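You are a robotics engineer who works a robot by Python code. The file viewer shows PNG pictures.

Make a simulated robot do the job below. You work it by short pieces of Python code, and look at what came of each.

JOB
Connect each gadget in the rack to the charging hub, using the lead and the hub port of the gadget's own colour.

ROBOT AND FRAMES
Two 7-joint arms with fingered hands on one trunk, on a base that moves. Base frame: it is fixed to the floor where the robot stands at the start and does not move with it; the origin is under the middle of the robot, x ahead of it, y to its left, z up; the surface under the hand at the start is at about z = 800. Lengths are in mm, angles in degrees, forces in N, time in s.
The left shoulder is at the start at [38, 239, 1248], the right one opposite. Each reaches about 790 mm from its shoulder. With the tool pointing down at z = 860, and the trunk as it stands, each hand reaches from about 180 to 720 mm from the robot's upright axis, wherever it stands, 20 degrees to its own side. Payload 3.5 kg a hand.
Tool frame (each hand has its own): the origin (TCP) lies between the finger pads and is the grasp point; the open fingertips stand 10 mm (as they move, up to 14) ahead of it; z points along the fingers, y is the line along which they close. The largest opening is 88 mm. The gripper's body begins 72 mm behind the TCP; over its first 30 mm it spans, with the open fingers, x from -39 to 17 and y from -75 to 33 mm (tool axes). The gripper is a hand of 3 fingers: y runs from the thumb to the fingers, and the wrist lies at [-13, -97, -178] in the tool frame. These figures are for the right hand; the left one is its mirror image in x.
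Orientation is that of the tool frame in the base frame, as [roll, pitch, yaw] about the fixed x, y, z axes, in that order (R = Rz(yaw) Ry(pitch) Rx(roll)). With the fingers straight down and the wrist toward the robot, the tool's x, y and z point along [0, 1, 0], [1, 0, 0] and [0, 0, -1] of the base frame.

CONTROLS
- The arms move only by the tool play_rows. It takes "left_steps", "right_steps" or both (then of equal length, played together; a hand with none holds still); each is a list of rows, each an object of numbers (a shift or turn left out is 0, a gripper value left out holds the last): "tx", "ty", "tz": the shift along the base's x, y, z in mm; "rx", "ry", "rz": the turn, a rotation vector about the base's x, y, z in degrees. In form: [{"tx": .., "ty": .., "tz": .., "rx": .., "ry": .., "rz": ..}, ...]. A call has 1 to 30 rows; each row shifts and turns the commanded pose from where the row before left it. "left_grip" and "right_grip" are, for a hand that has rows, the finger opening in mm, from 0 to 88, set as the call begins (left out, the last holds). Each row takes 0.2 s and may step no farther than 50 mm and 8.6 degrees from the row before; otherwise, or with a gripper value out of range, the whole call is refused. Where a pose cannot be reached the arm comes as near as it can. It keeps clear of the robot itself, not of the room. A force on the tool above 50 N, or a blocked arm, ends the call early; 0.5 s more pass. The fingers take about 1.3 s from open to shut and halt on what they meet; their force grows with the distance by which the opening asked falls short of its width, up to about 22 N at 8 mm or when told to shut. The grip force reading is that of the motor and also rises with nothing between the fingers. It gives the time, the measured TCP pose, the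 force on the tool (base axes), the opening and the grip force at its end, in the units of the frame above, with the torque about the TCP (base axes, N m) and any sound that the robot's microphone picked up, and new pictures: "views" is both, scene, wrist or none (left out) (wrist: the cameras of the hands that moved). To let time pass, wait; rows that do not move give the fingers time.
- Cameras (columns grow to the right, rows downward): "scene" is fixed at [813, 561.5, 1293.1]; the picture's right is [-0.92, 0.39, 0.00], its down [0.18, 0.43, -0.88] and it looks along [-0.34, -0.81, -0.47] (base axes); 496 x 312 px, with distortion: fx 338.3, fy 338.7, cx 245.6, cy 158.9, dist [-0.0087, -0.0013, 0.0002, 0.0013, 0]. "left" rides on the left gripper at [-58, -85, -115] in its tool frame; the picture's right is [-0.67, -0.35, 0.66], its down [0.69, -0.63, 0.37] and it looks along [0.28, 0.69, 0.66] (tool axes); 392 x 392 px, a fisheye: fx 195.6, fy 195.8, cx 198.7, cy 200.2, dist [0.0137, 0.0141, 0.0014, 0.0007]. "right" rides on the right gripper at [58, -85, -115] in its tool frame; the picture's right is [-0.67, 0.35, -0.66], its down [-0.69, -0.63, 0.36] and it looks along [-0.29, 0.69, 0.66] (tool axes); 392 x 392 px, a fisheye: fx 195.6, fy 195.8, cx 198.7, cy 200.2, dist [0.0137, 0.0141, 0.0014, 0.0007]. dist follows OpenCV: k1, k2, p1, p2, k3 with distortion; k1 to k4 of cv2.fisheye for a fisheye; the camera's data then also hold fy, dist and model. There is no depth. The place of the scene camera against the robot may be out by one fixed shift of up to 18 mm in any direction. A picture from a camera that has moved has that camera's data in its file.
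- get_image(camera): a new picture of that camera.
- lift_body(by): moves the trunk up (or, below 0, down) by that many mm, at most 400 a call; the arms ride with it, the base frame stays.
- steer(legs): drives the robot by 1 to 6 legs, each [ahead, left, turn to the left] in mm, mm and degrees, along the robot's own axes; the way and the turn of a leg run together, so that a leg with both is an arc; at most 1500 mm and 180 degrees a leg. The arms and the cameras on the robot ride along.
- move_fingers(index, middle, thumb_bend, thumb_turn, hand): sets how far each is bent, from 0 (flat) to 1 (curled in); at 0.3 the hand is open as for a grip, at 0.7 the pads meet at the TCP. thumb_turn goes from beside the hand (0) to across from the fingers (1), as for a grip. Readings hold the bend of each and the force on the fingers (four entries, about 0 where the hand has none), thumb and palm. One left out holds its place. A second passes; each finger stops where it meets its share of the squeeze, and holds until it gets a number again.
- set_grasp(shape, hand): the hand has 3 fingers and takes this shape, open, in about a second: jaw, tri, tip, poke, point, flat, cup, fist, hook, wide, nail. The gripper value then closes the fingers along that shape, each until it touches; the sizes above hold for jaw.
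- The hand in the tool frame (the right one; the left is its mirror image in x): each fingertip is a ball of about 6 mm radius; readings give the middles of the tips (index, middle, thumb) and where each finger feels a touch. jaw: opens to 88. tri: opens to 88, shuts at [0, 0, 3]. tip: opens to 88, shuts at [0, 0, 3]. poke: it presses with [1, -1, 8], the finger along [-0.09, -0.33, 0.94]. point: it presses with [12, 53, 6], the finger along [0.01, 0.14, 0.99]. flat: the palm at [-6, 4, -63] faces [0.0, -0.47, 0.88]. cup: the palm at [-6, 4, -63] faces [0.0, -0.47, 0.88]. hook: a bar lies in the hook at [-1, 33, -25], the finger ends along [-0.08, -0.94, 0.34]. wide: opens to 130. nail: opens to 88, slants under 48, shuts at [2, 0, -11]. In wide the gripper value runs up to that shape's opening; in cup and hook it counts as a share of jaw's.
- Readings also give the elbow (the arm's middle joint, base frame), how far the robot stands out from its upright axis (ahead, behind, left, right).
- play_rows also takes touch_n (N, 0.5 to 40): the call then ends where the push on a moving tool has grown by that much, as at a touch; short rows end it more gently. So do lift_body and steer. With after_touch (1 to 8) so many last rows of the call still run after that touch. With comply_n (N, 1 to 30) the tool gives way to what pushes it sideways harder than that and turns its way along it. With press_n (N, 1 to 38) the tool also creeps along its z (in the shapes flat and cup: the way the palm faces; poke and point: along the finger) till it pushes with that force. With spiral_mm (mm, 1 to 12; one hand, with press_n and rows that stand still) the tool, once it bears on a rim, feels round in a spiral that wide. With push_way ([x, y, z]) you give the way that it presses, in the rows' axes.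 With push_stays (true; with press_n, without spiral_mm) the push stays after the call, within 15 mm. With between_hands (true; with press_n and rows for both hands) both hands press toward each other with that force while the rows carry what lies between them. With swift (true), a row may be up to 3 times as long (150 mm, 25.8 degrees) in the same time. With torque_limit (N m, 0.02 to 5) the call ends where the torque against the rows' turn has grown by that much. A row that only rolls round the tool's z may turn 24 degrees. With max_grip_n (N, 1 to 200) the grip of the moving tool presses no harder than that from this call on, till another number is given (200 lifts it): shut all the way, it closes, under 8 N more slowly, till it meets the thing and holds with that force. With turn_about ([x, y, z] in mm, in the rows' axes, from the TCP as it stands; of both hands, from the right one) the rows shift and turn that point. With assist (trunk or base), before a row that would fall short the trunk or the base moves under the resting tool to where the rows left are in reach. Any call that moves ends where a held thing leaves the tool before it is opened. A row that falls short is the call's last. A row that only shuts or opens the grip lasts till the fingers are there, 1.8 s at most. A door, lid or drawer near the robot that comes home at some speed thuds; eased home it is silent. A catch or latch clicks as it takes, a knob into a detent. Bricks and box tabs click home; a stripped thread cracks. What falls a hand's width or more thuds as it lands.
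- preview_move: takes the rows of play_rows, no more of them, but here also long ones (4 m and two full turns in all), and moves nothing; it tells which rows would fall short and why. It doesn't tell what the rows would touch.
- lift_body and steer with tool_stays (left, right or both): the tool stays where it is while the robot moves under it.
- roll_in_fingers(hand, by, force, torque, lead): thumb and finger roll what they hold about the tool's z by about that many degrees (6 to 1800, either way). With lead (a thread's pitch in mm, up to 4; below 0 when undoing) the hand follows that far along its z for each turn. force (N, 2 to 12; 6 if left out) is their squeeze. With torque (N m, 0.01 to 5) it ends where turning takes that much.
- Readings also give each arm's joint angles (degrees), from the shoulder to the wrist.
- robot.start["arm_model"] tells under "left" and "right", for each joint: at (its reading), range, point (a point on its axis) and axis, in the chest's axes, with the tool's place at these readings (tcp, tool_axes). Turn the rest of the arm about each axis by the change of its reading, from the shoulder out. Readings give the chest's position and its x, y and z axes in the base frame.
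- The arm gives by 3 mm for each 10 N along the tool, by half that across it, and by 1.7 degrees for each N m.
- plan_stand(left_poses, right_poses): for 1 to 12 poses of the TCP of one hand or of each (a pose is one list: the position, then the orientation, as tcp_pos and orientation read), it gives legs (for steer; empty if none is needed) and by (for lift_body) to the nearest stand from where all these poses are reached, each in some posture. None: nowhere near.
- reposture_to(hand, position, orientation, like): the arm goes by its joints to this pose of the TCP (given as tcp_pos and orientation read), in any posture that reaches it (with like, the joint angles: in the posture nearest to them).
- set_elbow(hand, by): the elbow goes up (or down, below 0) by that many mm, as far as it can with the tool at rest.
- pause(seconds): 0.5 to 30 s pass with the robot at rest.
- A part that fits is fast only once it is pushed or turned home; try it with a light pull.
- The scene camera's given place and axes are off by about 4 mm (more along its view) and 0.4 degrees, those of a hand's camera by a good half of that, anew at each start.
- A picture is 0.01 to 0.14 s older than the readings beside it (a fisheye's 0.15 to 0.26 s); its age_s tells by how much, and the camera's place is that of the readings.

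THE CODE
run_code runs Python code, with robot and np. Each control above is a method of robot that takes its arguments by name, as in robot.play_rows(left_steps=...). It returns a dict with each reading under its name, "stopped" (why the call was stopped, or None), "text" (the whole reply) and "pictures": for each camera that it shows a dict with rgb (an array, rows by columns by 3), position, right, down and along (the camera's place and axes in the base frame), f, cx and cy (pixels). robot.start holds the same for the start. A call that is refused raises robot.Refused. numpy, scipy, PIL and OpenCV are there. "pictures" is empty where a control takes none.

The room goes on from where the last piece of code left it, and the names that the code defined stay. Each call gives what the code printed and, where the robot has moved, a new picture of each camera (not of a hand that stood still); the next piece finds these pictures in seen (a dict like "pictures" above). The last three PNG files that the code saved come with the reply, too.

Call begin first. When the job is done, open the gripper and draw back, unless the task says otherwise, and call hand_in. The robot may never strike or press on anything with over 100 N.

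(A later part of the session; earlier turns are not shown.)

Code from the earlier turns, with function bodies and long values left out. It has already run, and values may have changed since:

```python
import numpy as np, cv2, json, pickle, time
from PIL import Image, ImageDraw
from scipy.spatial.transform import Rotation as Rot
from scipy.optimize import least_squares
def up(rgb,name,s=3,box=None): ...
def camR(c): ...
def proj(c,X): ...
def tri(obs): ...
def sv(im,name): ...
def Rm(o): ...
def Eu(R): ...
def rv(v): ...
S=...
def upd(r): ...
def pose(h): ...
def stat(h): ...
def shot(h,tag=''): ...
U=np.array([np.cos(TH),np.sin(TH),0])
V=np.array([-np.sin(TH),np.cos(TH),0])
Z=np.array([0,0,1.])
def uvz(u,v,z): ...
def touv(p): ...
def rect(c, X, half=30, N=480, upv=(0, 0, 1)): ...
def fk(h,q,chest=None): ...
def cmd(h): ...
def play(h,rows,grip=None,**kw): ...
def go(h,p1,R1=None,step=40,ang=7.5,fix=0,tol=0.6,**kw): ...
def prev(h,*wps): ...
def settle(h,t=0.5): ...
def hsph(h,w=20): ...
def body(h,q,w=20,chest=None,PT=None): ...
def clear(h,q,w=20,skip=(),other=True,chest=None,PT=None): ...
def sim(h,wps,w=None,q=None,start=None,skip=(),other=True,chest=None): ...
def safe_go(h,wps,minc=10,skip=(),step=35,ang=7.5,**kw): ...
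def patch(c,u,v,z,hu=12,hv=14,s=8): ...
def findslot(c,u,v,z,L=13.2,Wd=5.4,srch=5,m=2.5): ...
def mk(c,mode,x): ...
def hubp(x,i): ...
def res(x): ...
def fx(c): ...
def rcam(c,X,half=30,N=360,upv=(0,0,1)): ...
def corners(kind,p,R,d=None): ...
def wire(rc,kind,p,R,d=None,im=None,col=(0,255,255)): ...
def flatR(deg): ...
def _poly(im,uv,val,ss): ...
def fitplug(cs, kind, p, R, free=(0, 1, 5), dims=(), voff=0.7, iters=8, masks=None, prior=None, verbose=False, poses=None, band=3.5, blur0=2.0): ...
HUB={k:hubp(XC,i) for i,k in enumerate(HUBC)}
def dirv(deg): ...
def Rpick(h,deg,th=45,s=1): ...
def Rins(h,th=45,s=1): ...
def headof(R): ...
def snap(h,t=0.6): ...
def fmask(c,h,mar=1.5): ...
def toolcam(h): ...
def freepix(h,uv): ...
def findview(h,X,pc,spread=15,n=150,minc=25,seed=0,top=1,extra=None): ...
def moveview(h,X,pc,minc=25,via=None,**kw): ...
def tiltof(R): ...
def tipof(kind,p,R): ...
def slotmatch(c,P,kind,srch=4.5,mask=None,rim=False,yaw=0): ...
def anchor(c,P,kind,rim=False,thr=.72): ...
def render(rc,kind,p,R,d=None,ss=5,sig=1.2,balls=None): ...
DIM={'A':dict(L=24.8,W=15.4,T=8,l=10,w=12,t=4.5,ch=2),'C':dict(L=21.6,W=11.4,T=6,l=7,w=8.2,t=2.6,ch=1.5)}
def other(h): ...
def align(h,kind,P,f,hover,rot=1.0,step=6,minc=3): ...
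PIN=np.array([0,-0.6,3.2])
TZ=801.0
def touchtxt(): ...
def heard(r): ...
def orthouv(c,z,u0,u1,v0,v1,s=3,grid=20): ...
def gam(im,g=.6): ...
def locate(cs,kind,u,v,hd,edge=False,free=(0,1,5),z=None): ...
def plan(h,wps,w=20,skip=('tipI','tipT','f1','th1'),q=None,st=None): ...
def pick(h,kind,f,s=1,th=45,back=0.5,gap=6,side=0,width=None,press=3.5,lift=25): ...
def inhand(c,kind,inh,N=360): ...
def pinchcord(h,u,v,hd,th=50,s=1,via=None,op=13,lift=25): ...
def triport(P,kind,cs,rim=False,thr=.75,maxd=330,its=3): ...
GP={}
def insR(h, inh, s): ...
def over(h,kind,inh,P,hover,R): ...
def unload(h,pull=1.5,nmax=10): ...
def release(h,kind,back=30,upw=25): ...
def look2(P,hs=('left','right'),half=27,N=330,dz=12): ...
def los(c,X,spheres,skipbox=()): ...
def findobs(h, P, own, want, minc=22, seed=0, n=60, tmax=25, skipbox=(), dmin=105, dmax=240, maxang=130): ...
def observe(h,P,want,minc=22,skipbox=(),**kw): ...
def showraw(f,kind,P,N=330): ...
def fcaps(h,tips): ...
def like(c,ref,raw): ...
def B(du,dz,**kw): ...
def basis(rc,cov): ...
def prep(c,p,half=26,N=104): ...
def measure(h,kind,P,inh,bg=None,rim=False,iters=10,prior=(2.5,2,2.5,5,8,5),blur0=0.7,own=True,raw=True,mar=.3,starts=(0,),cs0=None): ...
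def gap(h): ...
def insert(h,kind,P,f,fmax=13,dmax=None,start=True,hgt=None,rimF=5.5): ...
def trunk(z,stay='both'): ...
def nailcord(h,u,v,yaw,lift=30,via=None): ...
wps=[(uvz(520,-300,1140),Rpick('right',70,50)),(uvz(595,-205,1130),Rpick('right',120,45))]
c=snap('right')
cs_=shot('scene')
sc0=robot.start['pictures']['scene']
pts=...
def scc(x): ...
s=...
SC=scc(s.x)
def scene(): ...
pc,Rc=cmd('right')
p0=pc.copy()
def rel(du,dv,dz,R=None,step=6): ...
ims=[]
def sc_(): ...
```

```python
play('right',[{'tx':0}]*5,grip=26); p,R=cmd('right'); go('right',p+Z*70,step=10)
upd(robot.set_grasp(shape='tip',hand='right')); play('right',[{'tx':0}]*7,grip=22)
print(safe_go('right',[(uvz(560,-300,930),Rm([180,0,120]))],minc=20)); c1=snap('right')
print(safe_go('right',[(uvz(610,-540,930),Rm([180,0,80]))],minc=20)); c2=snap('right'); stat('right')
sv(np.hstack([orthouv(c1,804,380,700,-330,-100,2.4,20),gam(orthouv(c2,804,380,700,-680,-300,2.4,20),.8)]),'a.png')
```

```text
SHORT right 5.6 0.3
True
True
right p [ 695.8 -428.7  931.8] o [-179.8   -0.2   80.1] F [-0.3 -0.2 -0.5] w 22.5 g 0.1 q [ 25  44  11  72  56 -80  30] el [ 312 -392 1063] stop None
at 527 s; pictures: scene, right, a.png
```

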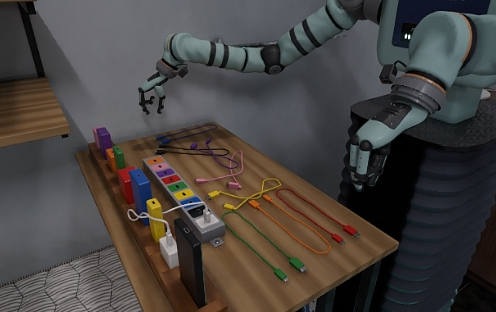

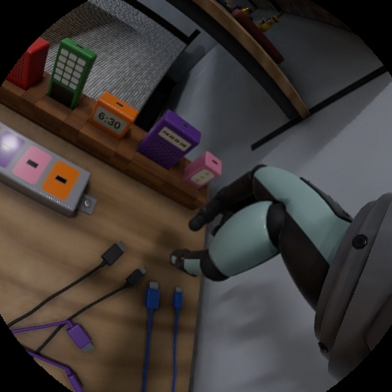

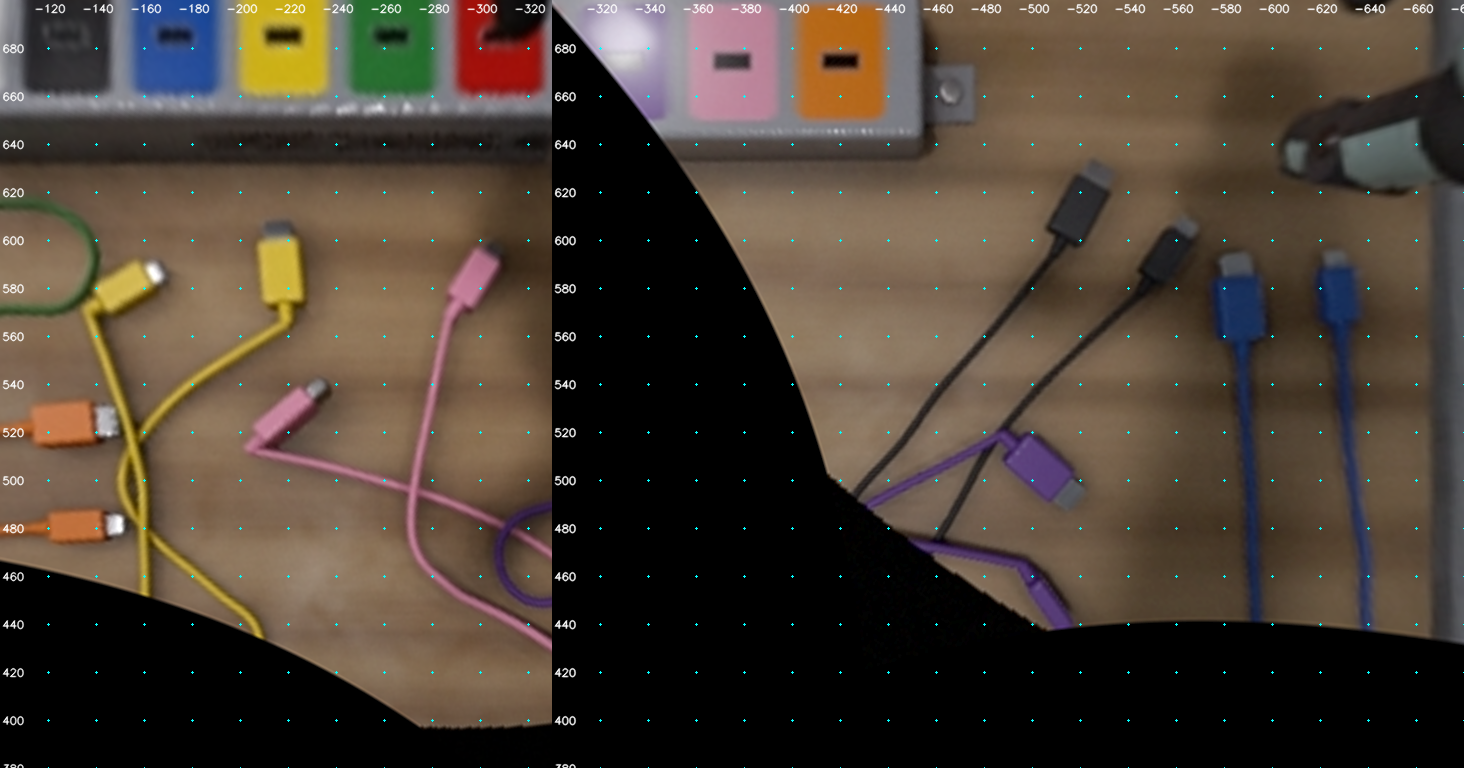

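```python
allc=[fx(c) for c in S.shots if c['h']!='scene']
for k in ('black','purple','pink','orange','green'):
    P_=GP[k] if k not in('black',) else uvz(764,45.5,959)
    P_,n,info=triport(P_,'C',allc,rim=(k=='black'),maxd=400,thr=.7); print(k,touv(P_),n,info); GP[k]=P_
f=locate([c2],'A',614,-519,-28); sv(gam(f['im']),'a.png')
R=Rpick('right',f['hd'],50); b=f['p']
wps=[(b+Z*70-dirv(f['hd'])*10,R),(b+Z*6,R),(uvz(670,-545,990),R),(uvz(610,-400,1010),Rpick('right',40,50)),(uvz(640,-160,960),Rins('right',42)),(HUB['black']+Z*16,Rins('right',42))]
plan('right',wps)
```

```text
black [764.   45.5 959. ] 1 None
purple [ 765.07 -523.28  912.25] 4 (array([1.1, 1.1, 1. ]), np.float64(0.7))
pink [ 765. -593.  893.] 1 None
orange [ 764.76 -438.8   881.95] 9 (array([0.7, 0.5, 0.6]), np.float64(0.6))
green [ 764.26 -359.42  923.96] 11 (array([0.7, 0.4, 0.5]), np.float64(0.6))
plug [ 611.5 -518.9  805. ] head -28.2 sd [0.7 0.7 0.4] sc [9.5] off 0.0 step 0.08
[ 27   1  33  74 -40 -69 143] 0.0 (74.4, 'th2', 'hub') el [ 257. -247.  982.]
[ 29   6  31  55 -48 -61 157] 0.0 (12.8, 'f2', 'table') el [ 270. -269.  991.]
[ 44   9  38  68 -35 -77 135] 0.0 (38.3, 'f2', 'table') el [ 333. -272. 1040.]
[ 17  14  29 107  47 -81  70] 0.0 (113.2, 'f2', 'wall') el [ 209. -318.  972.]
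[ 32  41 -30  97  74 -50 -61] 0.5 (127.0, 'f2', 'blueG') el [ 275. -410. 1058.]
[ 31  31 -34  75  78 -36 -86] 0.1 (22.3, 'f2', 'hub') el [ 279. -361. 1026.]
every row is in reach
at 527 s; pictures: scene, a.png
```

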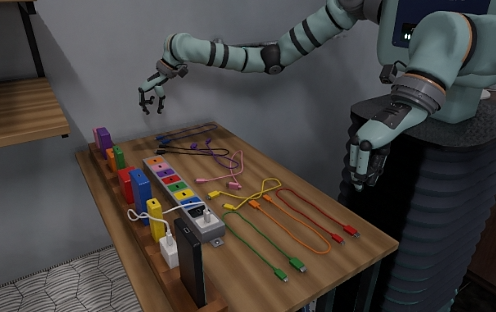

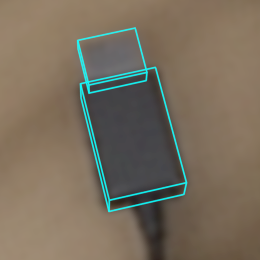

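```python
lib22=r'''
def cmd(h):
    p,R=pose(h)
    if h in S.cmd:
        cp,cR=S.cmd[h]
        if np.linalg.norm(cp-p)<3.5 and Rot.from_matrix(cR@R.T).magnitude()<0.03: return cp.copy(),cR.copy()
    return p,R
FSK=('tipI','tipT','f1','th1')
def hover(h,kind,f,s=1,th=50,via=None,gap=6,edge=False):
    R=Rpick(h,f['hd'],th,s); b=f['p']; a=dirv(f['hd']); W=DIM[kind]['T' if edge else 'W']
    play(h,[{'tx':0}]*3,grip=W+gap+4)
    if not safe_go(h,(via or [])+[(b+Z*75-a*15,R)],minc=10): return None
    c1=snap(h)
    if not safe_go(h,[(b+Z*38-a*22,R)],minc=5,skip=FSK,step=20): return None
    c2=snap(h); u,v,_=touv(b)
    g=locate([c1,c2],kind,u,v,f['hd'],edge=edge); g['cs']=[c1,c2]; return g
def pick(h,kind,f,s=1,th=50,back=2.0,gap=6,side=0,edge=False,press=3.5,lift=25,cap=None):
    hd=f['hd']; R=Rpick(h,hd,th,s); W=DIM[kind]['T' if edge else 'W']; cap=cap or (20 if kind=='A' or edge else 11)
    play(h,[{'tx':0}]*3,grip=W+gap)
    b=f['p']-dirv(hd)*back+dirv(hd+90)*side; b[2]=TZ+(26 if edge else 19)
    tgt=b-R@PIN
    if not safe_go(h,[(tgt,R)],minc=0,skip=FSK,step=12): return None
    c=snap(h,.5); e=tgt-c['tp2']; e[2]=0
    if np.linalg.norm(e)>0.8: play(h,[dict(tx=e[0],ty=e[1])])
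    r=play(h,[dict(tz=-4)]*(2 if edge else 1)+[dict(tz=-1.5)]*12,touch_n=press)
    p,Rt=pose(h); zb=(p+Rt@PIN)[2]; print('corr',touv(e).round(1),'touch ball z',round(zb,1),touchtxt())
    if zb>TZ+10.5 or not r['stopped']: print('odd touch'); return None
    r=settle(h,.5)
    if r[h+'_ft_force'][2]<2: play(h,[dict(tz=-1.0),{'tx':0}])
    r=play(h,[{'tx':0}]*4,grip=0,max_grip_n=min(cap,12))
    r=play(h,[dict(tz=lift/5)]*5)
    r=play(h,[{'tx':0}]*4,grip=0,max_grip_n=cap); c=snap(h,.5); r=S.r
    print('held: gap',round(gap_(h),1),'force',r[h+'_finger forces'][0],touchtxt())
    mid=(np.array(r[h+'_fingertips'][0])+r[h+'_fingertips'][2])/2
    pin=(R.T@(f['p']-np.r_[b[:2],TZ+(7.5 if edge else 6.5)])+PIN); pin[1]=mid[1]
    return (pin,R.T@f['R']),c
gap_=gap
def showin(c,kind,inh):
    rc=rcam(c,c['tp2']+c['tR2']@inh[0],28,280); rc['rgb']=gam(rc['rgb'],.7)
    return np.hstack([rc['rgb'],wire(rc,kind,c['tp2']+c['tR2']@inh[0],c['tR2']@inh[1])])
'''
open('lib22.py','w').write(lib22); exec(lib22)
g=hover('right','A',f)
out=pick('right','A',g) if g and abs(g['hd']-f['hd'])<6 else None
if out:
    inh,c=out; sv(np.hstack([gam(cv2.resize(g['im'],(560,280))),showin(c,'A',inh)]),'a.png')
```

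```text
plug [ 610.6 -517.3  805. ] head -29.1 sd [0.5 0.5 0.6] sc [5.1 7.3] off 0.1 step 0.08
corr [-0.5  2.2  0. ] touch ball z 808.7 ['right_touch: [[-4.3, 18.2, 9.9], -, [-4.3, -18.6, 9.8]]']
held: gap -16.6 force 0.0 []
at 545 s; pictures: scene, right, a.png
```

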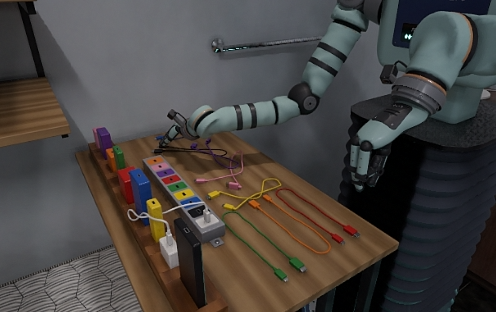

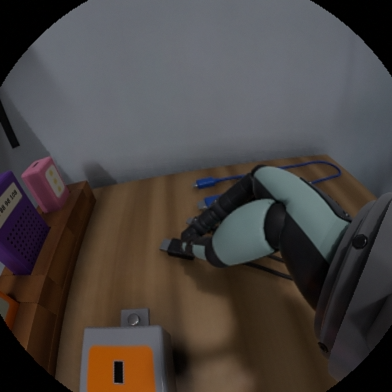

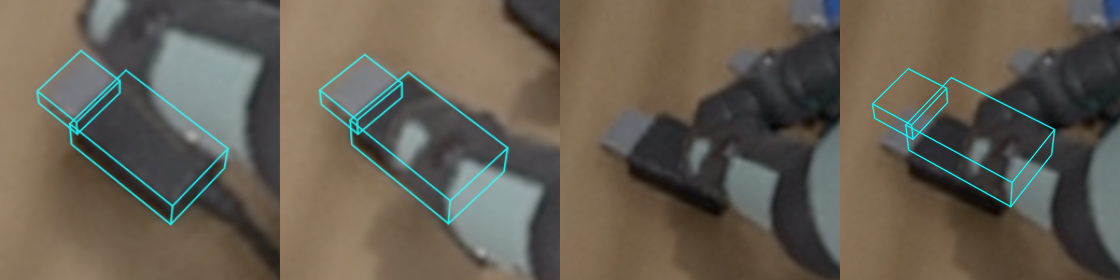

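```python
lib23=r'''
def st_(h,tag): r=S.r; print(' ',tag,'gap',round(gap(h),1),'ff',r[h+'_finger forces'][0],r[h+'_finger forces'][4],'Fz',r[h+'_ft_force'][2],'ballz',[round((pose(h)[0]+pose(h)[1]@np.array(r[h+'_fingertips'][i]))[2]-TZ,1) for i in(0,2)],touchtxt(),r['stopped'] and r['stopped'][:70])
def down(h,kind,f,s=1,th=50,back=2.0,gp=6,side=0,edge=False,press=4):
    hd=f['hd']; R=Rpick(h,hd,th,s); W=DIM[kind]['T' if edge else 'W']
    play(h,[{'tx':0}]*3,grip=W+gp)
    b=f['p']-dirv(hd)*back+dirv(hd+90)*side; b[2]=TZ+(26 if edge else 19)
    tgt=b-R@PIN
    if not safe_go(h,[(tgt,R)],minc=0,skip=FSK,step=12): return None
    c=snap(h,.5); e=tgt-c['tp2']; e[2]=0
    if np.linalg.norm(e)>0.8: play(h,[dict(tx=e[0],ty=e[1])])
    r=play(h,[dict(tz=-4)]*(2 if edge else 1)+[dict(tz=-1.5)]*12,touch_n=3)
    p,Rt=pose(h); zb=(p+Rt@PIN)[2]
    if zb>TZ+10.5 or not r['stopped']: st_(h,'odd touch'); return None
    for i in range(4):
        r=settle(h,.5)
        if r[h+'_ft_force'][2]>press-.7: break
        play(h,[dict(tz=-.8),{'tx':0}])
    st_(h,'down')
    pin=(R.T@(f['p']-np.r_[b[:2],TZ+(7.5 if edge else 6.5)])+PIN); pin[1]=0
    return (pin,R.T@f['R'])
def close(h,cap,lift=25,g0=6):
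    r=play(h,[{'tx':0}]*6,grip=0,max_grip_n=g0); st_(h,'closed')
    if gap(h)<11: return False
    r=play(h,[dict(tz=2)]*3+[dict(tz=(lift-6)/4)]*4); st_(h,'lifted')
    if gap(h)<11: return False
    r=play(h,[{'tx':0}]*5,grip=0,max_grip_n=cap); st_(h,'tight')
    return gap(h)>11
'''
open('lib23.py','w').write(lib23); exec(lib23)
play('right',[{'tx':0}]*5,grip=26)
p,R=cmd('right'); go('right',p+Z*45+dirv(g['hd']-90)*20); c1=snap('right')
g2=locate([c1],'A',*touv(g['p'])[:2],g['hd']); sv(gam(g2['im']),'a.png')
```

```text
plug [ 610.5 -522.1  805. ] head -27.2 sd [0.7 0.7 0.8] sc [11.1] off 0.1 step 0.09
at 552 s; pictures: scene, right, a.png
```

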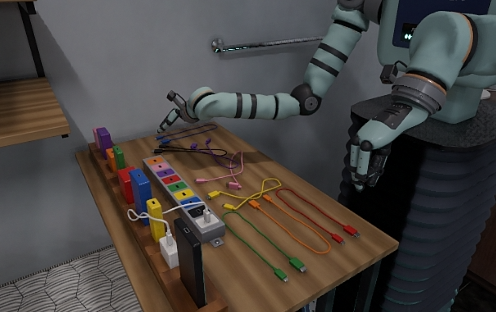

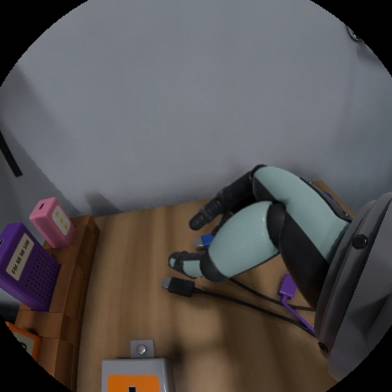

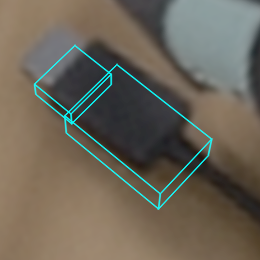

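```python
g2=locate([c1],'A',618,-527,-27)
inh=down('right','A',g2,th=52,back=1.0)
c=snap('right'); a=gam(rect(c,g2['p'],28,260),.6)
ok=close('right',18); c=snap('right')
sv(np.hstack([gam(g2['im']),a,gam(rect(c,c['tp2']+c['tR2']@PIN,28,260),.6)]),'a.png')
```

```text
plug [ 615.7 -527.5  805. ] head -24.2 sd [0.7 0.7 0.7] sc [4.5] off 0.0 step 0.05
  down gap 35.3 ff 1.4 3.0 Fz 4.0 ballz [np.float64(4.8), np.float64(5.8)] ['right_touch: [[-3.4, 17.7, 9.3], -, [-3.4, -19.6, 10.6]]'] None
  closed gap 34.9 ff 0.0 4.1 Fz 3.9 ballz [np.float64(6.3), np.float64(7.4)] ['right_touch: [-, -, [-4.9, -18.4, 9.1]]'] None
  lifted gap 34.9 ff 0.2 0.0 Fz -0.5 ballz [np.float64(29.9), np.float64(30.9)] [] None
  tight gap 34.9 ff 0.0 0.1 Fz -0.2 ballz [np.float64(30.3), np.float64(31.3)] [] None
at 572 s; pictures: scene, right, a.png
```

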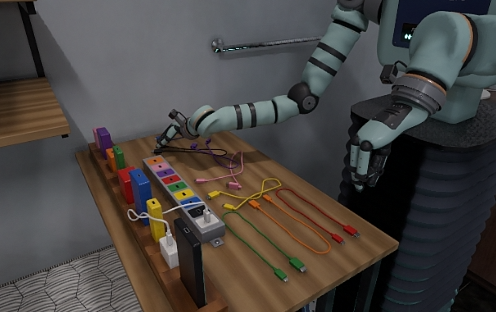

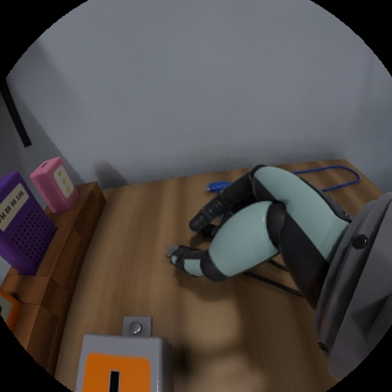

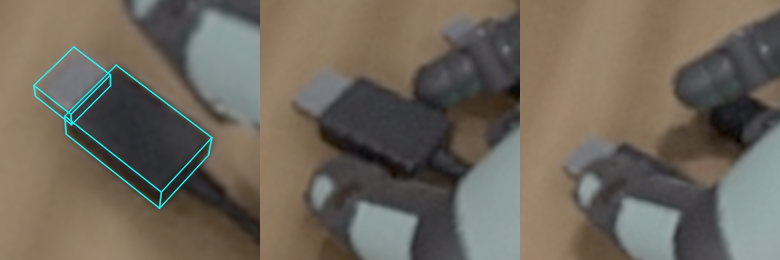

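```python
play('right',[{'tx':0}]*5,grip=30)
inh=down('right','A',g2,th=52,back=1.0,press=1)
r=play('right',[{'tx':0}]*6,grip=0,max_grip_n=8,press_n=2.5,push_way=[0,0,-1]); st_('right','closed')
c=snap('right'); st_('right','rest'); a=gam(rect(c,g2['p'],28,260),.6)
if 11<gap('right')<30:
    r=play('right',[dict(tz=2)]*3+[dict(tz=5)]*3); st_('right','lifted')
c=snap('right')
sv(np.hstack([a,gam(rect(c,c['tp2']+c['tR2']@PIN,28,260),.6)]),'a.png')
```

```text
down gap 35.1 ff 0.5 1.6 Fz 1.2 ballz [np.float64(5.7), np.float64(6.3)] ['right_touch: [[-4.8, 17.9, 8.6], -, [-4.7, -18.9, 9.8]]'] None
  closed gap 27.0 ff 4.3 4.2 Fz 1.5 ballz [np.float64(6.1), np.float64(6.5)] ['right_touch: [[-0.1, 10.3, 3.5], -, [0.0, -8.6, 2.7]]'] None
  rest gap 27.0 ff 3.9 3.8 Fz 1.0 ballz [np.float64(6.3), np.float64(6.7)] ['right_touch: [[-0.5, 10.0, 3.3], -, [0.0, -10.0, 3.4]]'] None
  lifted gap 26.4 ff 2.6 2.7 Fz 0.6 ballz [np.float64(25.2), np.float64(25.8)] ['right_touch: [[-1.0, 8.8, 2.6], -, [-0.4, -8.3, 1.7]]'] None
at 585 s; pictures: scene, right, a.png
```

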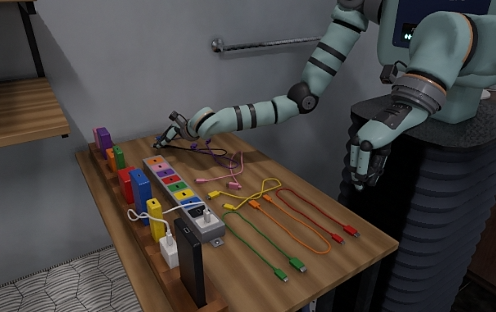

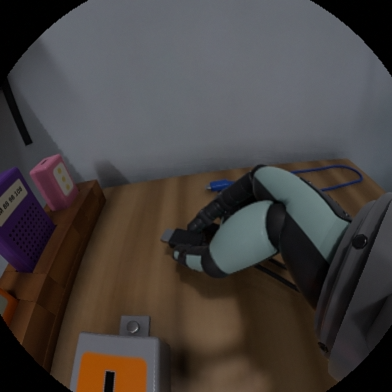

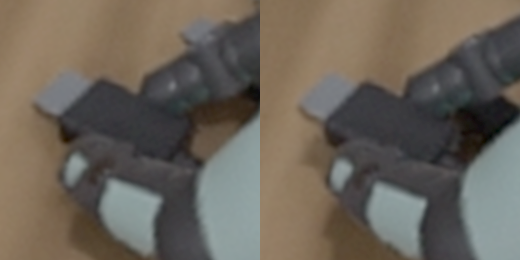

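```python
lib24=r'''
def close(h,cap,lift=25,g0=8):
    r=play(h,[{'tx':0}]*6,grip=0,max_grip_n=g0,press_n=2.5,push_way=[0,0,-1]); st_(h,'closed')
    if not 11<gap(h)<30: return False
    r=play(h,[dict(tz=2)]*3+[dict(tz=(lift-6)/4)]*4)
    r=play(h,[{'tx':0}]*5,grip=0,max_grip_n=cap); st_(h,'tight')
    return gap(h)>11
def st_(h,tag): r=S.r; print(' ',tag,'gap',round(gap(h),1),'ff',r[h+'_finger forces'][0],r[h+'_finger forces'][4],'Fz',r[h+'_ft_force'][2],'ballz',[float(round((pose(h)[0]+pose(h)[1]@np.array(r[h+'_fingertips'][i]))[2]-TZ,1)) for i in(0,2)],r['stopped'] and r['stopped'][:70] or '')
def scrop(box=(110,60,330,260),s=2.2):
    return gam(np.array(Image.fromarray(shot('scene')['rgb']).crop(box).resize((int((box[2]-box[0])*s),int((box[3]-box[1])*s)),Image.LANCZOS)),.8)
'''
open('lib24.py','w').write(lib24); exec(lib24)
r=play('right',[{'tx':0}]*5,grip=0,max_grip_n=16); st_('right','tight')
p,R=cmd('right')
print(safe_go('right',[(uvz(640,-545,900),R),(uvz(675,-550,1000),R)],step=12,minc=15)); a=scrop(); st_('right','up')
print(safe_go('right',[(uvz(630,-420,1020),Rpick('right',30,50))],step=12,ang=4,minc=15)); st_('right','mid')
sv(np.hstack([a,scrop()]),'a.png')
```

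```text
tight gap 25.7 ff 5.7 5.7 Fz -0.1 ballz [25.0, 25.6] 
True
  up gap 23.8 ff 6.0 6.0 Fz 0.4 ballz [195.0, 195.9] 
True
  mid gap 23.3 ff 6.3 6.1 Fz -0.1 ballz [215.5, 216.4]
at 593 s; pictures: scene, right, a.png
```

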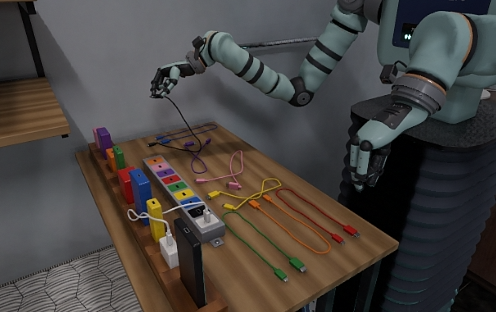

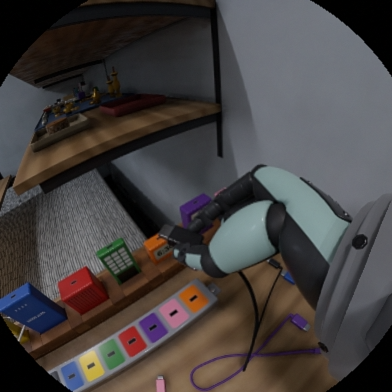

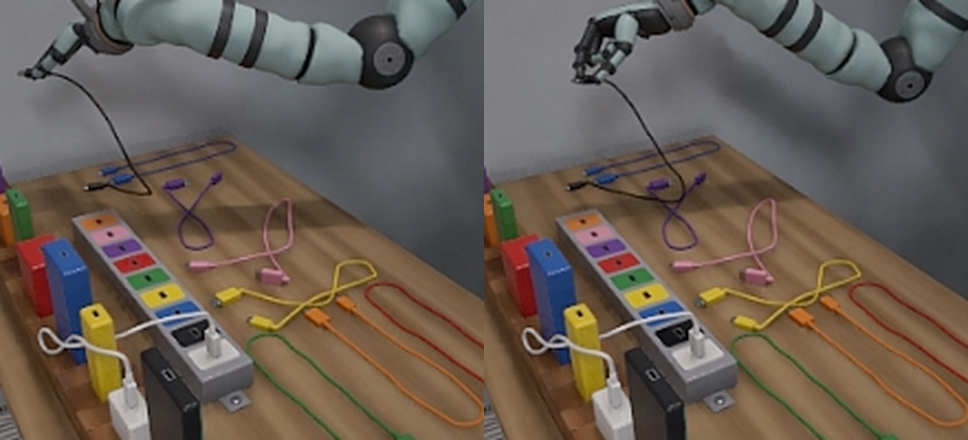

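```python
lib25=r'''
def pitched(inh,h,s,deg):
    # the plug as it is expected after it has turned by deg toward square with the fingers
    R=insR(h,inh,s); return (inh[0],R.T@rv(V*deg)@R@inh[1])
def descend(h,kind,P,inh,hov,R=None,step=8):
    c=snap(h,.5); pc,Rc=cmd(h); R=Rc if R is None else R
    tgt=over(h,kind,inh,P,hov,R)+(pc-c['tp2'])
    return safe_go(h,[(tgt,R)],minc=2,skip=FSK,step=step,ang=3)
'''
open('lib25.py','w').write(lib25); exec(lib25)
P=HUB['black']; inh=pitched(inh,'right',1,7); Ri=insR('right',inh,1); print(Eu(Ri))
print(safe_go('right',[(uvz(635,-230,980),Ri),(over('right','A',inh,P,50,Ri),Ri)],step=15,ang=4,minc=15)); stat('right'); st_('right','over')
S.vmax=-10;S.vmin=-170;S.zcab=930
observe('left',P,uvz(-.5,.8,.3),skipbox=('hub',))
bg=snap('left'); descend('right','A',P,inh,12)
f=measure('right','A',P,inh,bg=bg,rim=True,starts=(-16,-8,0,8,16))
```

```text
[ 180.    45.  -170.2]
True
right p [669.7 -33.  906.1] o [-179.9   45.1 -169.6] F [-0.2 -0.1 -0.5] w 15.9 g 7.4 q [ 66  54 -89  88  48  -7 -23] el [ 423 -346 1186] stop None
  over gap 24.9 ff 6.1 6.2 Fz -0.5 ballz [101.7, 103.1] 
view left True of 60 D 202 dir [-0.58  0.72  0.38] tcp [676.  18. 847.] (31.5, 'tipT', 'table')
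starts [(-16, 1.36), (-8, 1.35), (0, 1.28), (8, 0.88), (16, 0.56)]
tip-port [-6.  -0.2 11.7] tilt [-0.6 10.6 -0.1] anch [(1.7, 0.74), ('low', 0.56)] sd [0.3 0.7 0.7 1.5 1.3 0.8] sc [11.6 33.1] centre-ball [ 2.5 -0.1 -0.7]
at 611 s; pictures: scene, right, left, m.png
```

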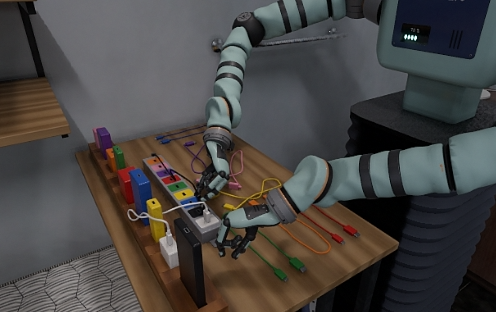

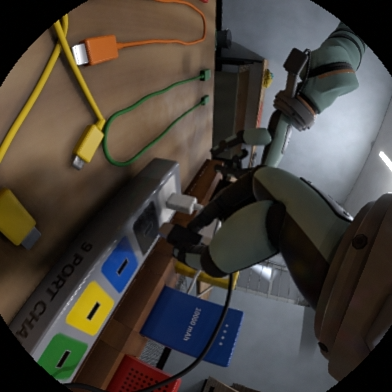

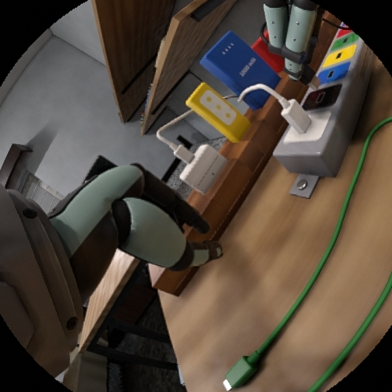

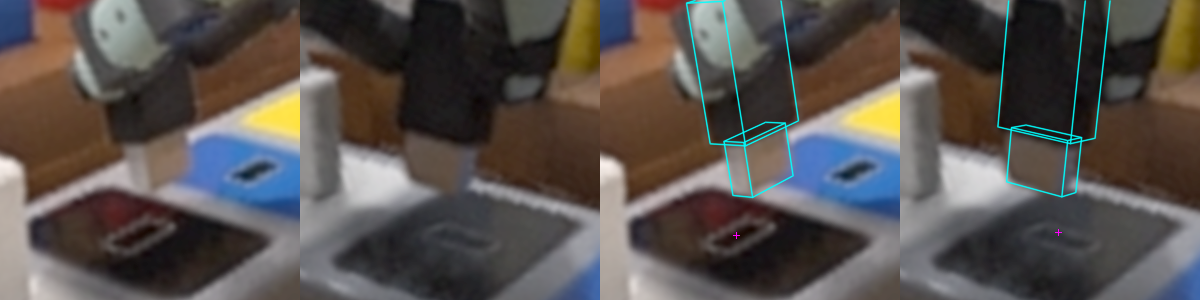

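```python
src=open('lib20.py').read().replace("starts=(0,),cs0=None):","starts=(0,),cs0=None,AP=None):").replace("a,i=anchor(c,P,kind,rim); cs","a,i=anchor(c,P if AP is None else AP,kind,rim); cs").replace("a,i=anchor(bg,P,kind,rim)","a,i=anchor(bg,P if AP is None else AP,kind,rim)")
open('lib20.py','w').write(src); exec(src)
f=measure('right','A',P,f['inh'],bg=bg,AP=HUB['blue'],cs0=f['cs0'])
align('right','A',P,f,6); 
f=measure('right','A',P,f['inh'],bg=bg,AP=HUB['blue'],prior=(1.5,1.5,1.5,3,4,3))
```

```text
tip-port [-6.8  1.1 12.3] tilt [-0.5 10.3  0.4] anch [(1.7, 0.96), (1.4, 0.98)] sd [0.2 0.3 0.4 1.3 1.2 0.8] sc [10.5 33.4] centre-ball [ 1.5  0.  -0.9]
tip-port [1.5 0.7 5.5] tilt [ 1.1 -1.  -0.7] anch [(1.7, 0.96), (1.0, 0.96)] sd [0.2 0.3 0.5 1.4 1.6 1.1] sc [11.7 16.4] centre-ball [ 2.4 -0.  -0.8]
at 613 s; pictures: scene, right, m.png
```

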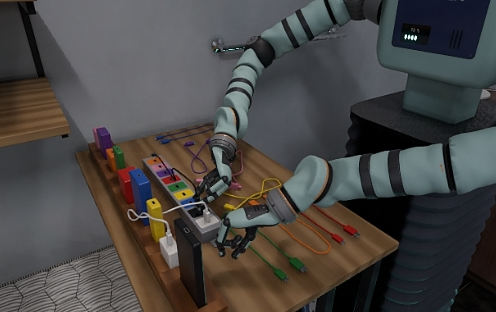

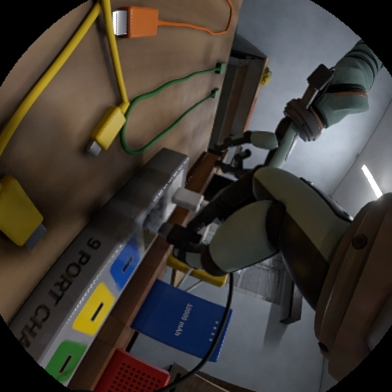

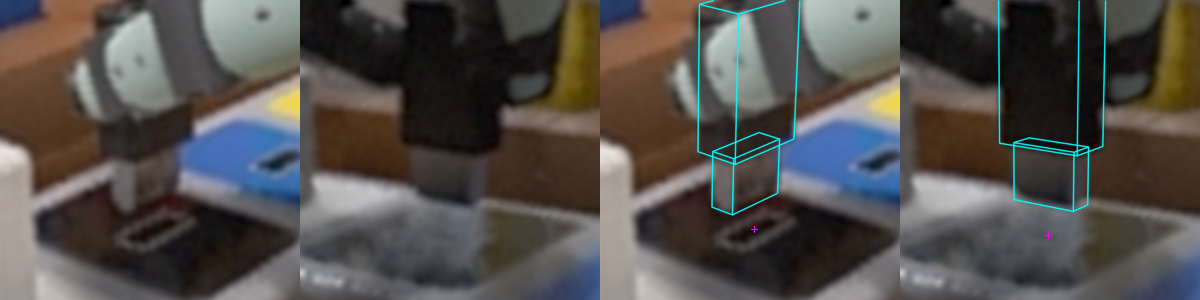

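```python
ok=insert('right','A',P,f,fmax=14); print(ok)
if ok:
    unload('right',pull=2); release('right','A')
sv(look2(P),'a.png')
```

```text
1.5:-1(0,0)g5,w25 0.5:-0(0,1)g5,w25 -0.5:-0(1,-0)g5,w25 -1.5:-1(0,-0)g5,w25 -2.5:1(-0,1)g6,w25 -3.5:1(1,1)g12,w24 -4.5:2(-1,2)g12,w23 -5.5:3(0,1)g9,w24 -6.5:4(-0,-1)g14,w22 -7.5:4(-0,0)g14,w22 -8.5:5(-1,-0)g14,w22 -9.5:6(0,-0)g14,w22 -10.5:8(-0,-0)g14,w22 -11.5:8(-0,1)g14,w22 -12.5:10(-1,0)g14,w22 -13.5:11(-1,-1)g14,w23 -14.5:8(1,-1)g13,w22 heard: snap -15.5:10(-1,-2)g14,w23
True
unload 6.0 5.3 3.3 0.5 0.5 -2.1
at 639 s; pictures: scene, right, a.png
```

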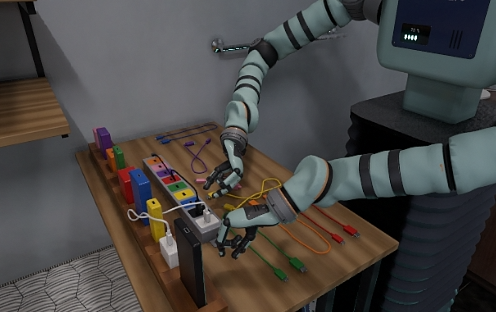

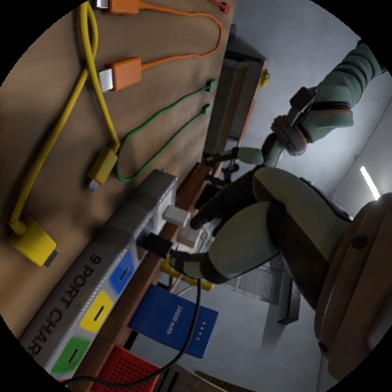

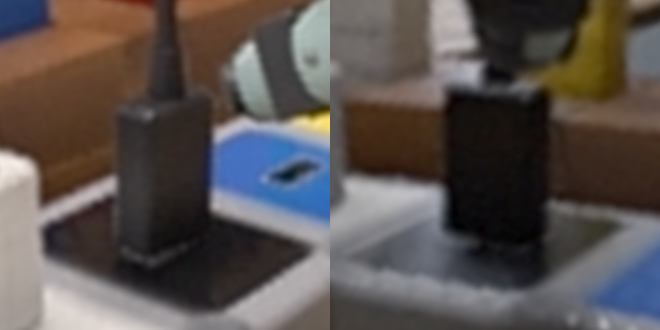

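```python
lib26=r'''
def park(h):
    p,R=cmd(h); sg=1 if h=='left' else -1
    home=(uvz(540,170,1040),Rm([180,0,100])) if h=='left' else (uvz(560,-400,1000),Rm([180,0,100]))
    b=touv(np.r_[S.r['robot x, y, heading'][:2],0]); home=(home[0]+(V*b[1] if h=='left' else 0),home[1])
    c0=clear(h,S.r[h+'_joint angles'],S.r[h+'_width'])[0]
    for first in ([(p-U*40+V*sg*40+Z*50,R)],[(p-U*30+Z*80,R)],[(p+V*sg*60+Z*20,R)],[(p-U*60+Z*30,R)],[]):
        wps=first+[home]; q,e,w=sim(h,wps)
        if w[0]>=min(15,c0-3) and prev(h,*wps).startswith('every'): return safe_go(h,wps,minc=-99)
    print('no park path'); return False
'''
open('lib26.py','w').write(lib26); exec(lib26)
print(park('left'))
p,R=cmd('right'); print(safe_go('right',[(p-U*30+Z*80,R),(uvz(600,-400,980),Rm([180,0,110])),(uvz(620,-540,930),Rm([180,0,80]))],minc=15)); c2=snap('right'); stat('right')
sv(gam(orthouv(c2,804,440,700,-680,-380,2.4,20),.8),'a.png')
```

```text
True
True
right p [ 703.6 -428.8  929.2] o [-180.     0.3   79.9] F [0.2 0.4 0.5] w 27.2 g 0.1 q [ 32  68 -32  71  72 -56  45] el [ 320 -449 1156] stop None
at 647 s; pictures: scene, right, left, a.png
```

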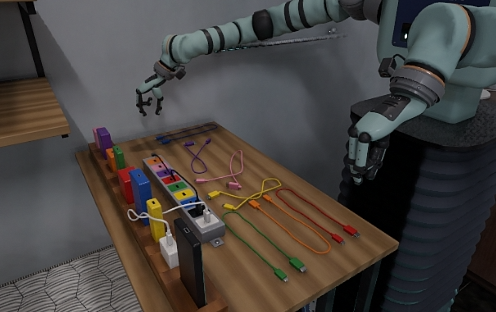

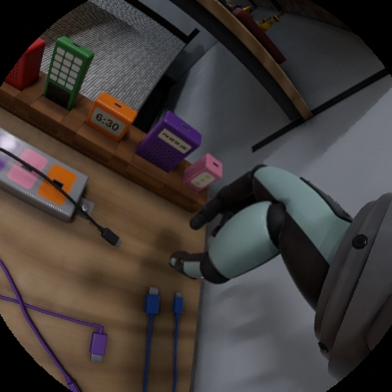

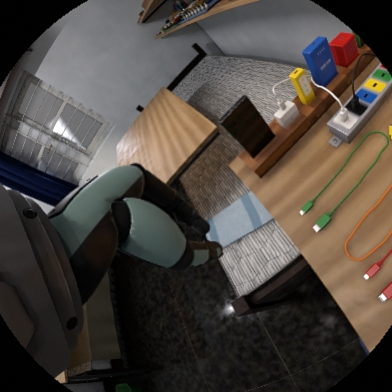

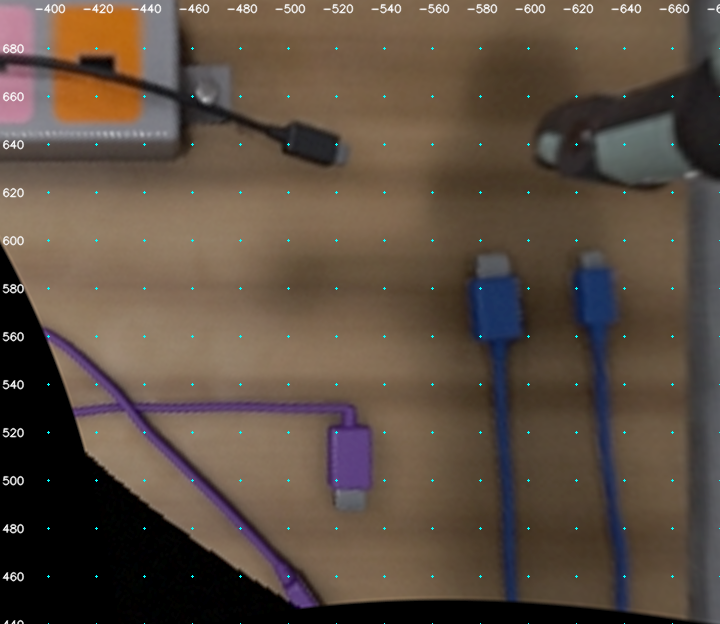

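```python
lib27=r'''
def NPT(h): return np.array([2.5*(1 if h=='right' else -1),0,-11.3])
def Rvert(ydeg): return Rm([180,0,ydeg+99.8])
def shape(h,name,op):
    if S.r[h+'_shape']!=name:
        upd(robot.set_grasp(shape=name,hand=h)); play(h,[{'tx':0}]*7,grip=op)
    else: play(h,[{'tx':0}]*4,grip=op)
def nailpick(h,kind,f,ydeg,edge=False,via=None,lift=30,back=0):
    R=Rvert(ydeg); NP=NPT(h); W=DIM[kind]['T' if edge else 'W']
    shape(h,'nail',W+11)
    b=f['p']-dirv(f['hd'])*back; b[2]=TZ+25; tgt=b-R@NP
    if not safe_go(h,(via or [])+[(tgt+Z*40,R),(tgt,R)],minc=0,skip=FSK,step=20): return False
    c=snap(h,.5); e=tgt-c['tp2']; play(h,[dict(tx=e[0],ty=e[1])])
    r=play(h,[dict(tz=-4)]*2+[dict(tz=-1.5)]*12,touch_n=2.5); st_(h,'down')
    if (pose(h)[0]+R@NP)[2]>TZ+9.5: return False
    r=play(h,[{'tx':0}]*6,grip=0,max_grip_n=6,press_n=2.5); st_(h,'closed')
    r=play(h,[dict(tz=lift/5)]*5); st_(h,'lifted')
    return gap(h)>11 and S.r[h+'_finger forces'][0]>.8
def nailput(h,u,v,ydeg,op,z=None,via=None):
    R=Rvert(ydeg); NP=NPT(h); tgt=uvz(u,v,TZ+22)-R@NP
    if not safe_go(h,(via or [])+[(tgt+Z*15,R),(tgt,R)],minc=0,skip=FSK,step=12,ang=4): return False
    r=play(h,[dict(tz=-2)]*12,touch_n=1.5); st_(h,'put')
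    play(h,[dict(tz=.7)]); play(h,[{'tx':0}]*5,grip=op); play(h,[dict(tz=6)]*3+[dict(tz=15)]*3); return True
'''
open('lib27.py','w').write(lib27); exec(lib27)
f=locate([c2],'C',640,-510,-105)
go('right',uvz(650,-540,880),Rvert(-10)); c3=snap('right')
g=fitplug([c2,c3],'C',f['p'],f['R'],free=range(6),masks=[fmask(c,'right') for c in(c2,c3)],prior=[5,5,5,20,20,20],iters=12); print(touv(g['p']),touv(g['R'][:,0]),touv(g['R'][:,1]),g['sd'])
sv(gam(np.hstack([f['im'],g['im']])),'a.png')
```

```text
plug [ 639.8 -509.5  804. ] head -107.4 sd [0.7 0.7 0.4] sc [11.3] off 0.2 step 0.17
[ 637.35 -507.65  811.57] [-0.21 -0.95 -0.25] [ 0.98 -0.19 -0.09] [0.71 0.69 1.02 2.18 1.69 0.86]
at 649 s; pictures: scene, right, a.png
```

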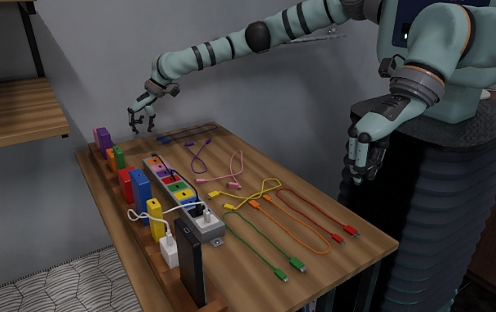

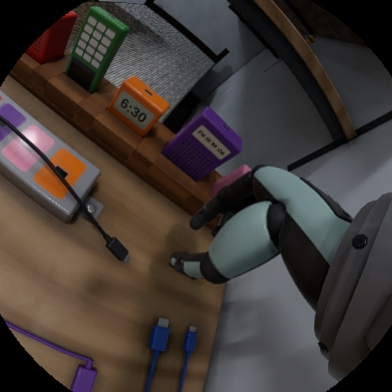

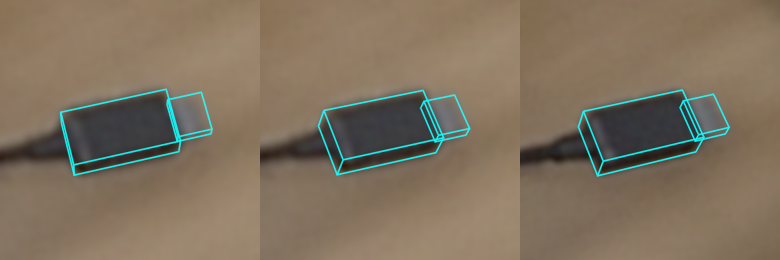

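```python
src=open('lib27.py').read()
src=src.replace("def NPT(h): return np.array([2.5*(1 if h=='right' else -1),0,-11.3])","def NPT(h): return np.array([2.5*(1 if h=='right' else -1),0,-11.3]) if S.r[h+'_shape']=='nail' else PIN")
src=src.replace("lift=30,back=0):\n    R=Rvert(ydeg); NP=NPT(h); W=DIM[kind]['T' if edge else 'W']\n    shape(h,'nail',W+11)","lift=30,back=0,sh='nail'):\n    W=DIM[kind]['T' if edge else 'W']; shape(h,sh,W+(11 if sh=='nail' else 8)); R=Rvert(ydeg); NP=NPT(h)").replace(">TZ+9.5",">TZ+11").replace("max_grip_n=6,","max_grip_n=8,")
open('lib27.py','w').write(src); exec(src)
g['hd']=headof(g['R'])
ok=nailpick('right','C',g,g['hd']+90,sh='tip'); print(ok); c=snap('right'); a=gam(rect(c,c['tp2'],40,300))
if ok:
    nailput('right',598,-470,g['hd']+90+112,22,via=[(uvz(610,-480,870),Rvert(40))]); stat('right')
    c1=snap('right'); sv(np.hstack([a,gam(orthouv(c1,804,550,650,-530,-400,3,20),.8)]),'a.png')
```

```text
down gap 31.6 ff 0.7 0.0 Fz 1.0 ballz [4.6, 7.0] stopped in row 11 (right hand): the force on the tool changed by as mu
  closed gap 20.6 ff 9.8 7.7 Fz 1.8 ballz [5.0, 7.8] 
  lifted gap 20.6 ff 7.6 7.6 Fz -0.3 ballz [34.4, 37.2] 
True
NOT DONE [  48.   40.   -0.   21.   99. -116.  -90.] 49.8 (31.6, 'f2', 'hub') right hand would fall short: row 6, 7, 8, 9 (row 6: the arm is stretched; short by 6.0 mm and 11.0 degrees; the last pose is in reach with the trunk moved by -200.0 mm; with assist the robot looks for a place from which the rows are in reach)
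right p [ 715.2 -391.4  839.4] o [-179.8   -0.2   87.5] F [-0.7 -0.8 -0.3] w 7.5 g 7.7 q [ 34  55 -34  55  69 -44  26] el [ 342 -409 1108] stop None
at 660 s; pictures: scene, right, a.png
```

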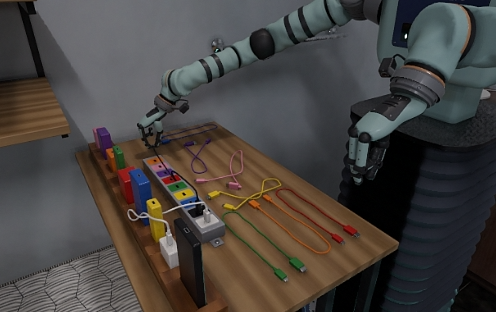

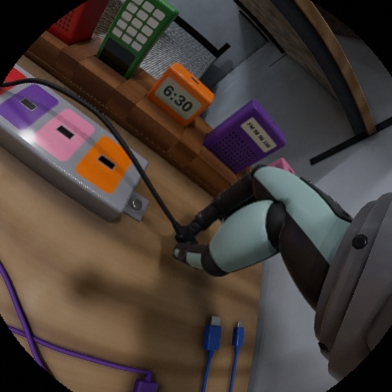

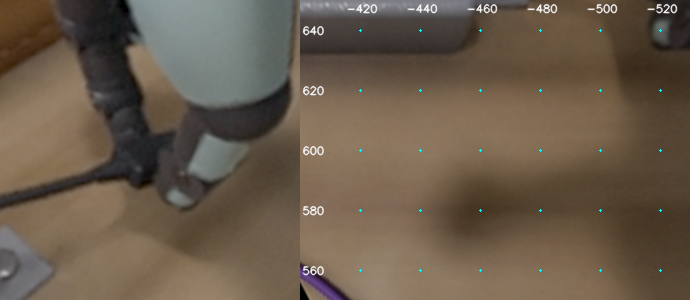

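```python
for u,v,yd in ((598,-470,70),(598,-440,80),(598,-430,90)):
    print(u,v,yd); plan('right',[(uvz(610,-480,870),Rvert(30)),(uvz(u,v,840),Rvert(yd)),(uvz(u,v,810),Rvert(yd))])
```

```text
598 -470 70
[ 33  56 -25  52 110 -62 -36] 0.0 (49.9, 'f2', 'hub') el [ 263. -465. 1115.]
[ 54  42 -22   6 120 -96 -84] 20.3 (28.5, 'f2', 'hub') el [ 356. -390. 1143.]
[ 45  43 -21  21 119 -92 -80] 31.2 (8.5, 'f2', 'hub') el [ 325. -407. 1110.]
right hand would fall short: row 6, 7 (row 6: the arm is stretched; short by 8.0 mm and 10.0 degrees; the last pose is in reach with the trunk moved by -150.0 mm; with assist the robot looks for a place from which the rows are in reach)
598 -440 80
[ 33  56 -25  52 110 -62 -36] 0.0 (49.9, 'f2', 'hub') el [ 263. -465. 1115.]
[  55   40  -24    7  120 -101  -87] 18.2 (31.8, 'f2', 'hub') el [ 363. -378. 1142.]
[ 46  41 -22  22 119 -96 -82] 28.3 (14.3, 'f2', 'hub') el [ 332. -397. 1109.]
right hand would fall short: row 7, 8 (row 7: the arm is stretched; short by 12.0 mm and 12.0 degrees; the last pose is in reach with the trunk moved by -150.0 mm; with assist the robot looks for a place from which the rows are in reach)
598 -430 90
[ 33  56 -25  52 110 -62 -36] 0.0 (49.9, 'f2', 'hub') el [ 263. -465. 1115.]
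[  50   41  -18   21  117 -108  -83] 23.6 (35.0, 'f2', 'hub') el [ 345. -392. 1124.]
[  55   37  -17    6  111 -103  -94] 34.6 (20.5, 'f2', 'hub') el [ 366. -368. 1134.]
right hand would fall short: row 7, 8, 9 (row 7: the arm is stretched; short by 8.0 mm and 9.0 degrees; the last pose is in reach with the trunk moved by -150.0 mm; with assist the robot looks for a place from which the rows are in reach)
at 660 s; pictures: scene
```

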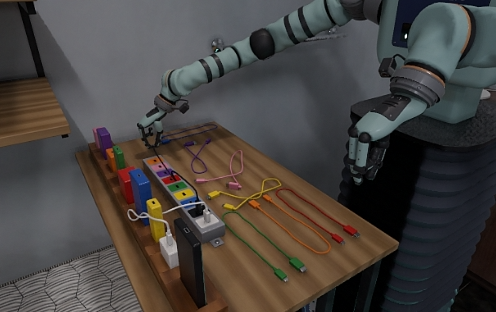

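```python
trunk(1115); stat('right'); stat('left'); st_('right','held')
ok=nailput('right',598,-460,82,22,via=[(uvz(610,-480,870),Rvert(30))]); stat('right')
c1=snap('right'); sv(gam(orthouv(c1,804,540,660,-530,-380,3,20),.8),'a.png')
```

```text
trunk None [107.0, 17.0, 1112.8]
right p [ 715.5 -391.7  841. ] o [-179.9   -0.2   87.5] F [-0.2 -0.4  0.2] w 7.8 g 7.8 q [ 33  78 -26  85  80 -60  45] el [ 342 -466 1055] stop None
left p [ 503.6  256.4 1041. ] o [179.8  -0.3 100.1] F [-0.3 -0.3  0.1] w 9.1 g 0.0 q [  96   75  -61  132  106 -106  113] el [ 280  510 1193] stop None
  held gap 21.4 ff 8.3 8.3 Fz 0.2 ballz [35.9, 38.1] 
  put gap 21.5 ff 8.3 8.1 Fz 0.1 ballz [5.0, 7.4] stopped in row 9 (right hand): the force on the tool changed by as muc
right p [ 668.1 -352.3  873.8] o [ 179.9    0.  -178.4] F [-0.4  0.1 -0.4] w 20.8 g 0.1 q [  48   68  -20   58  144 -116  -49] el [ 392 -428 1041] stop None
at 675 s; pictures: scene, right, a.png
```

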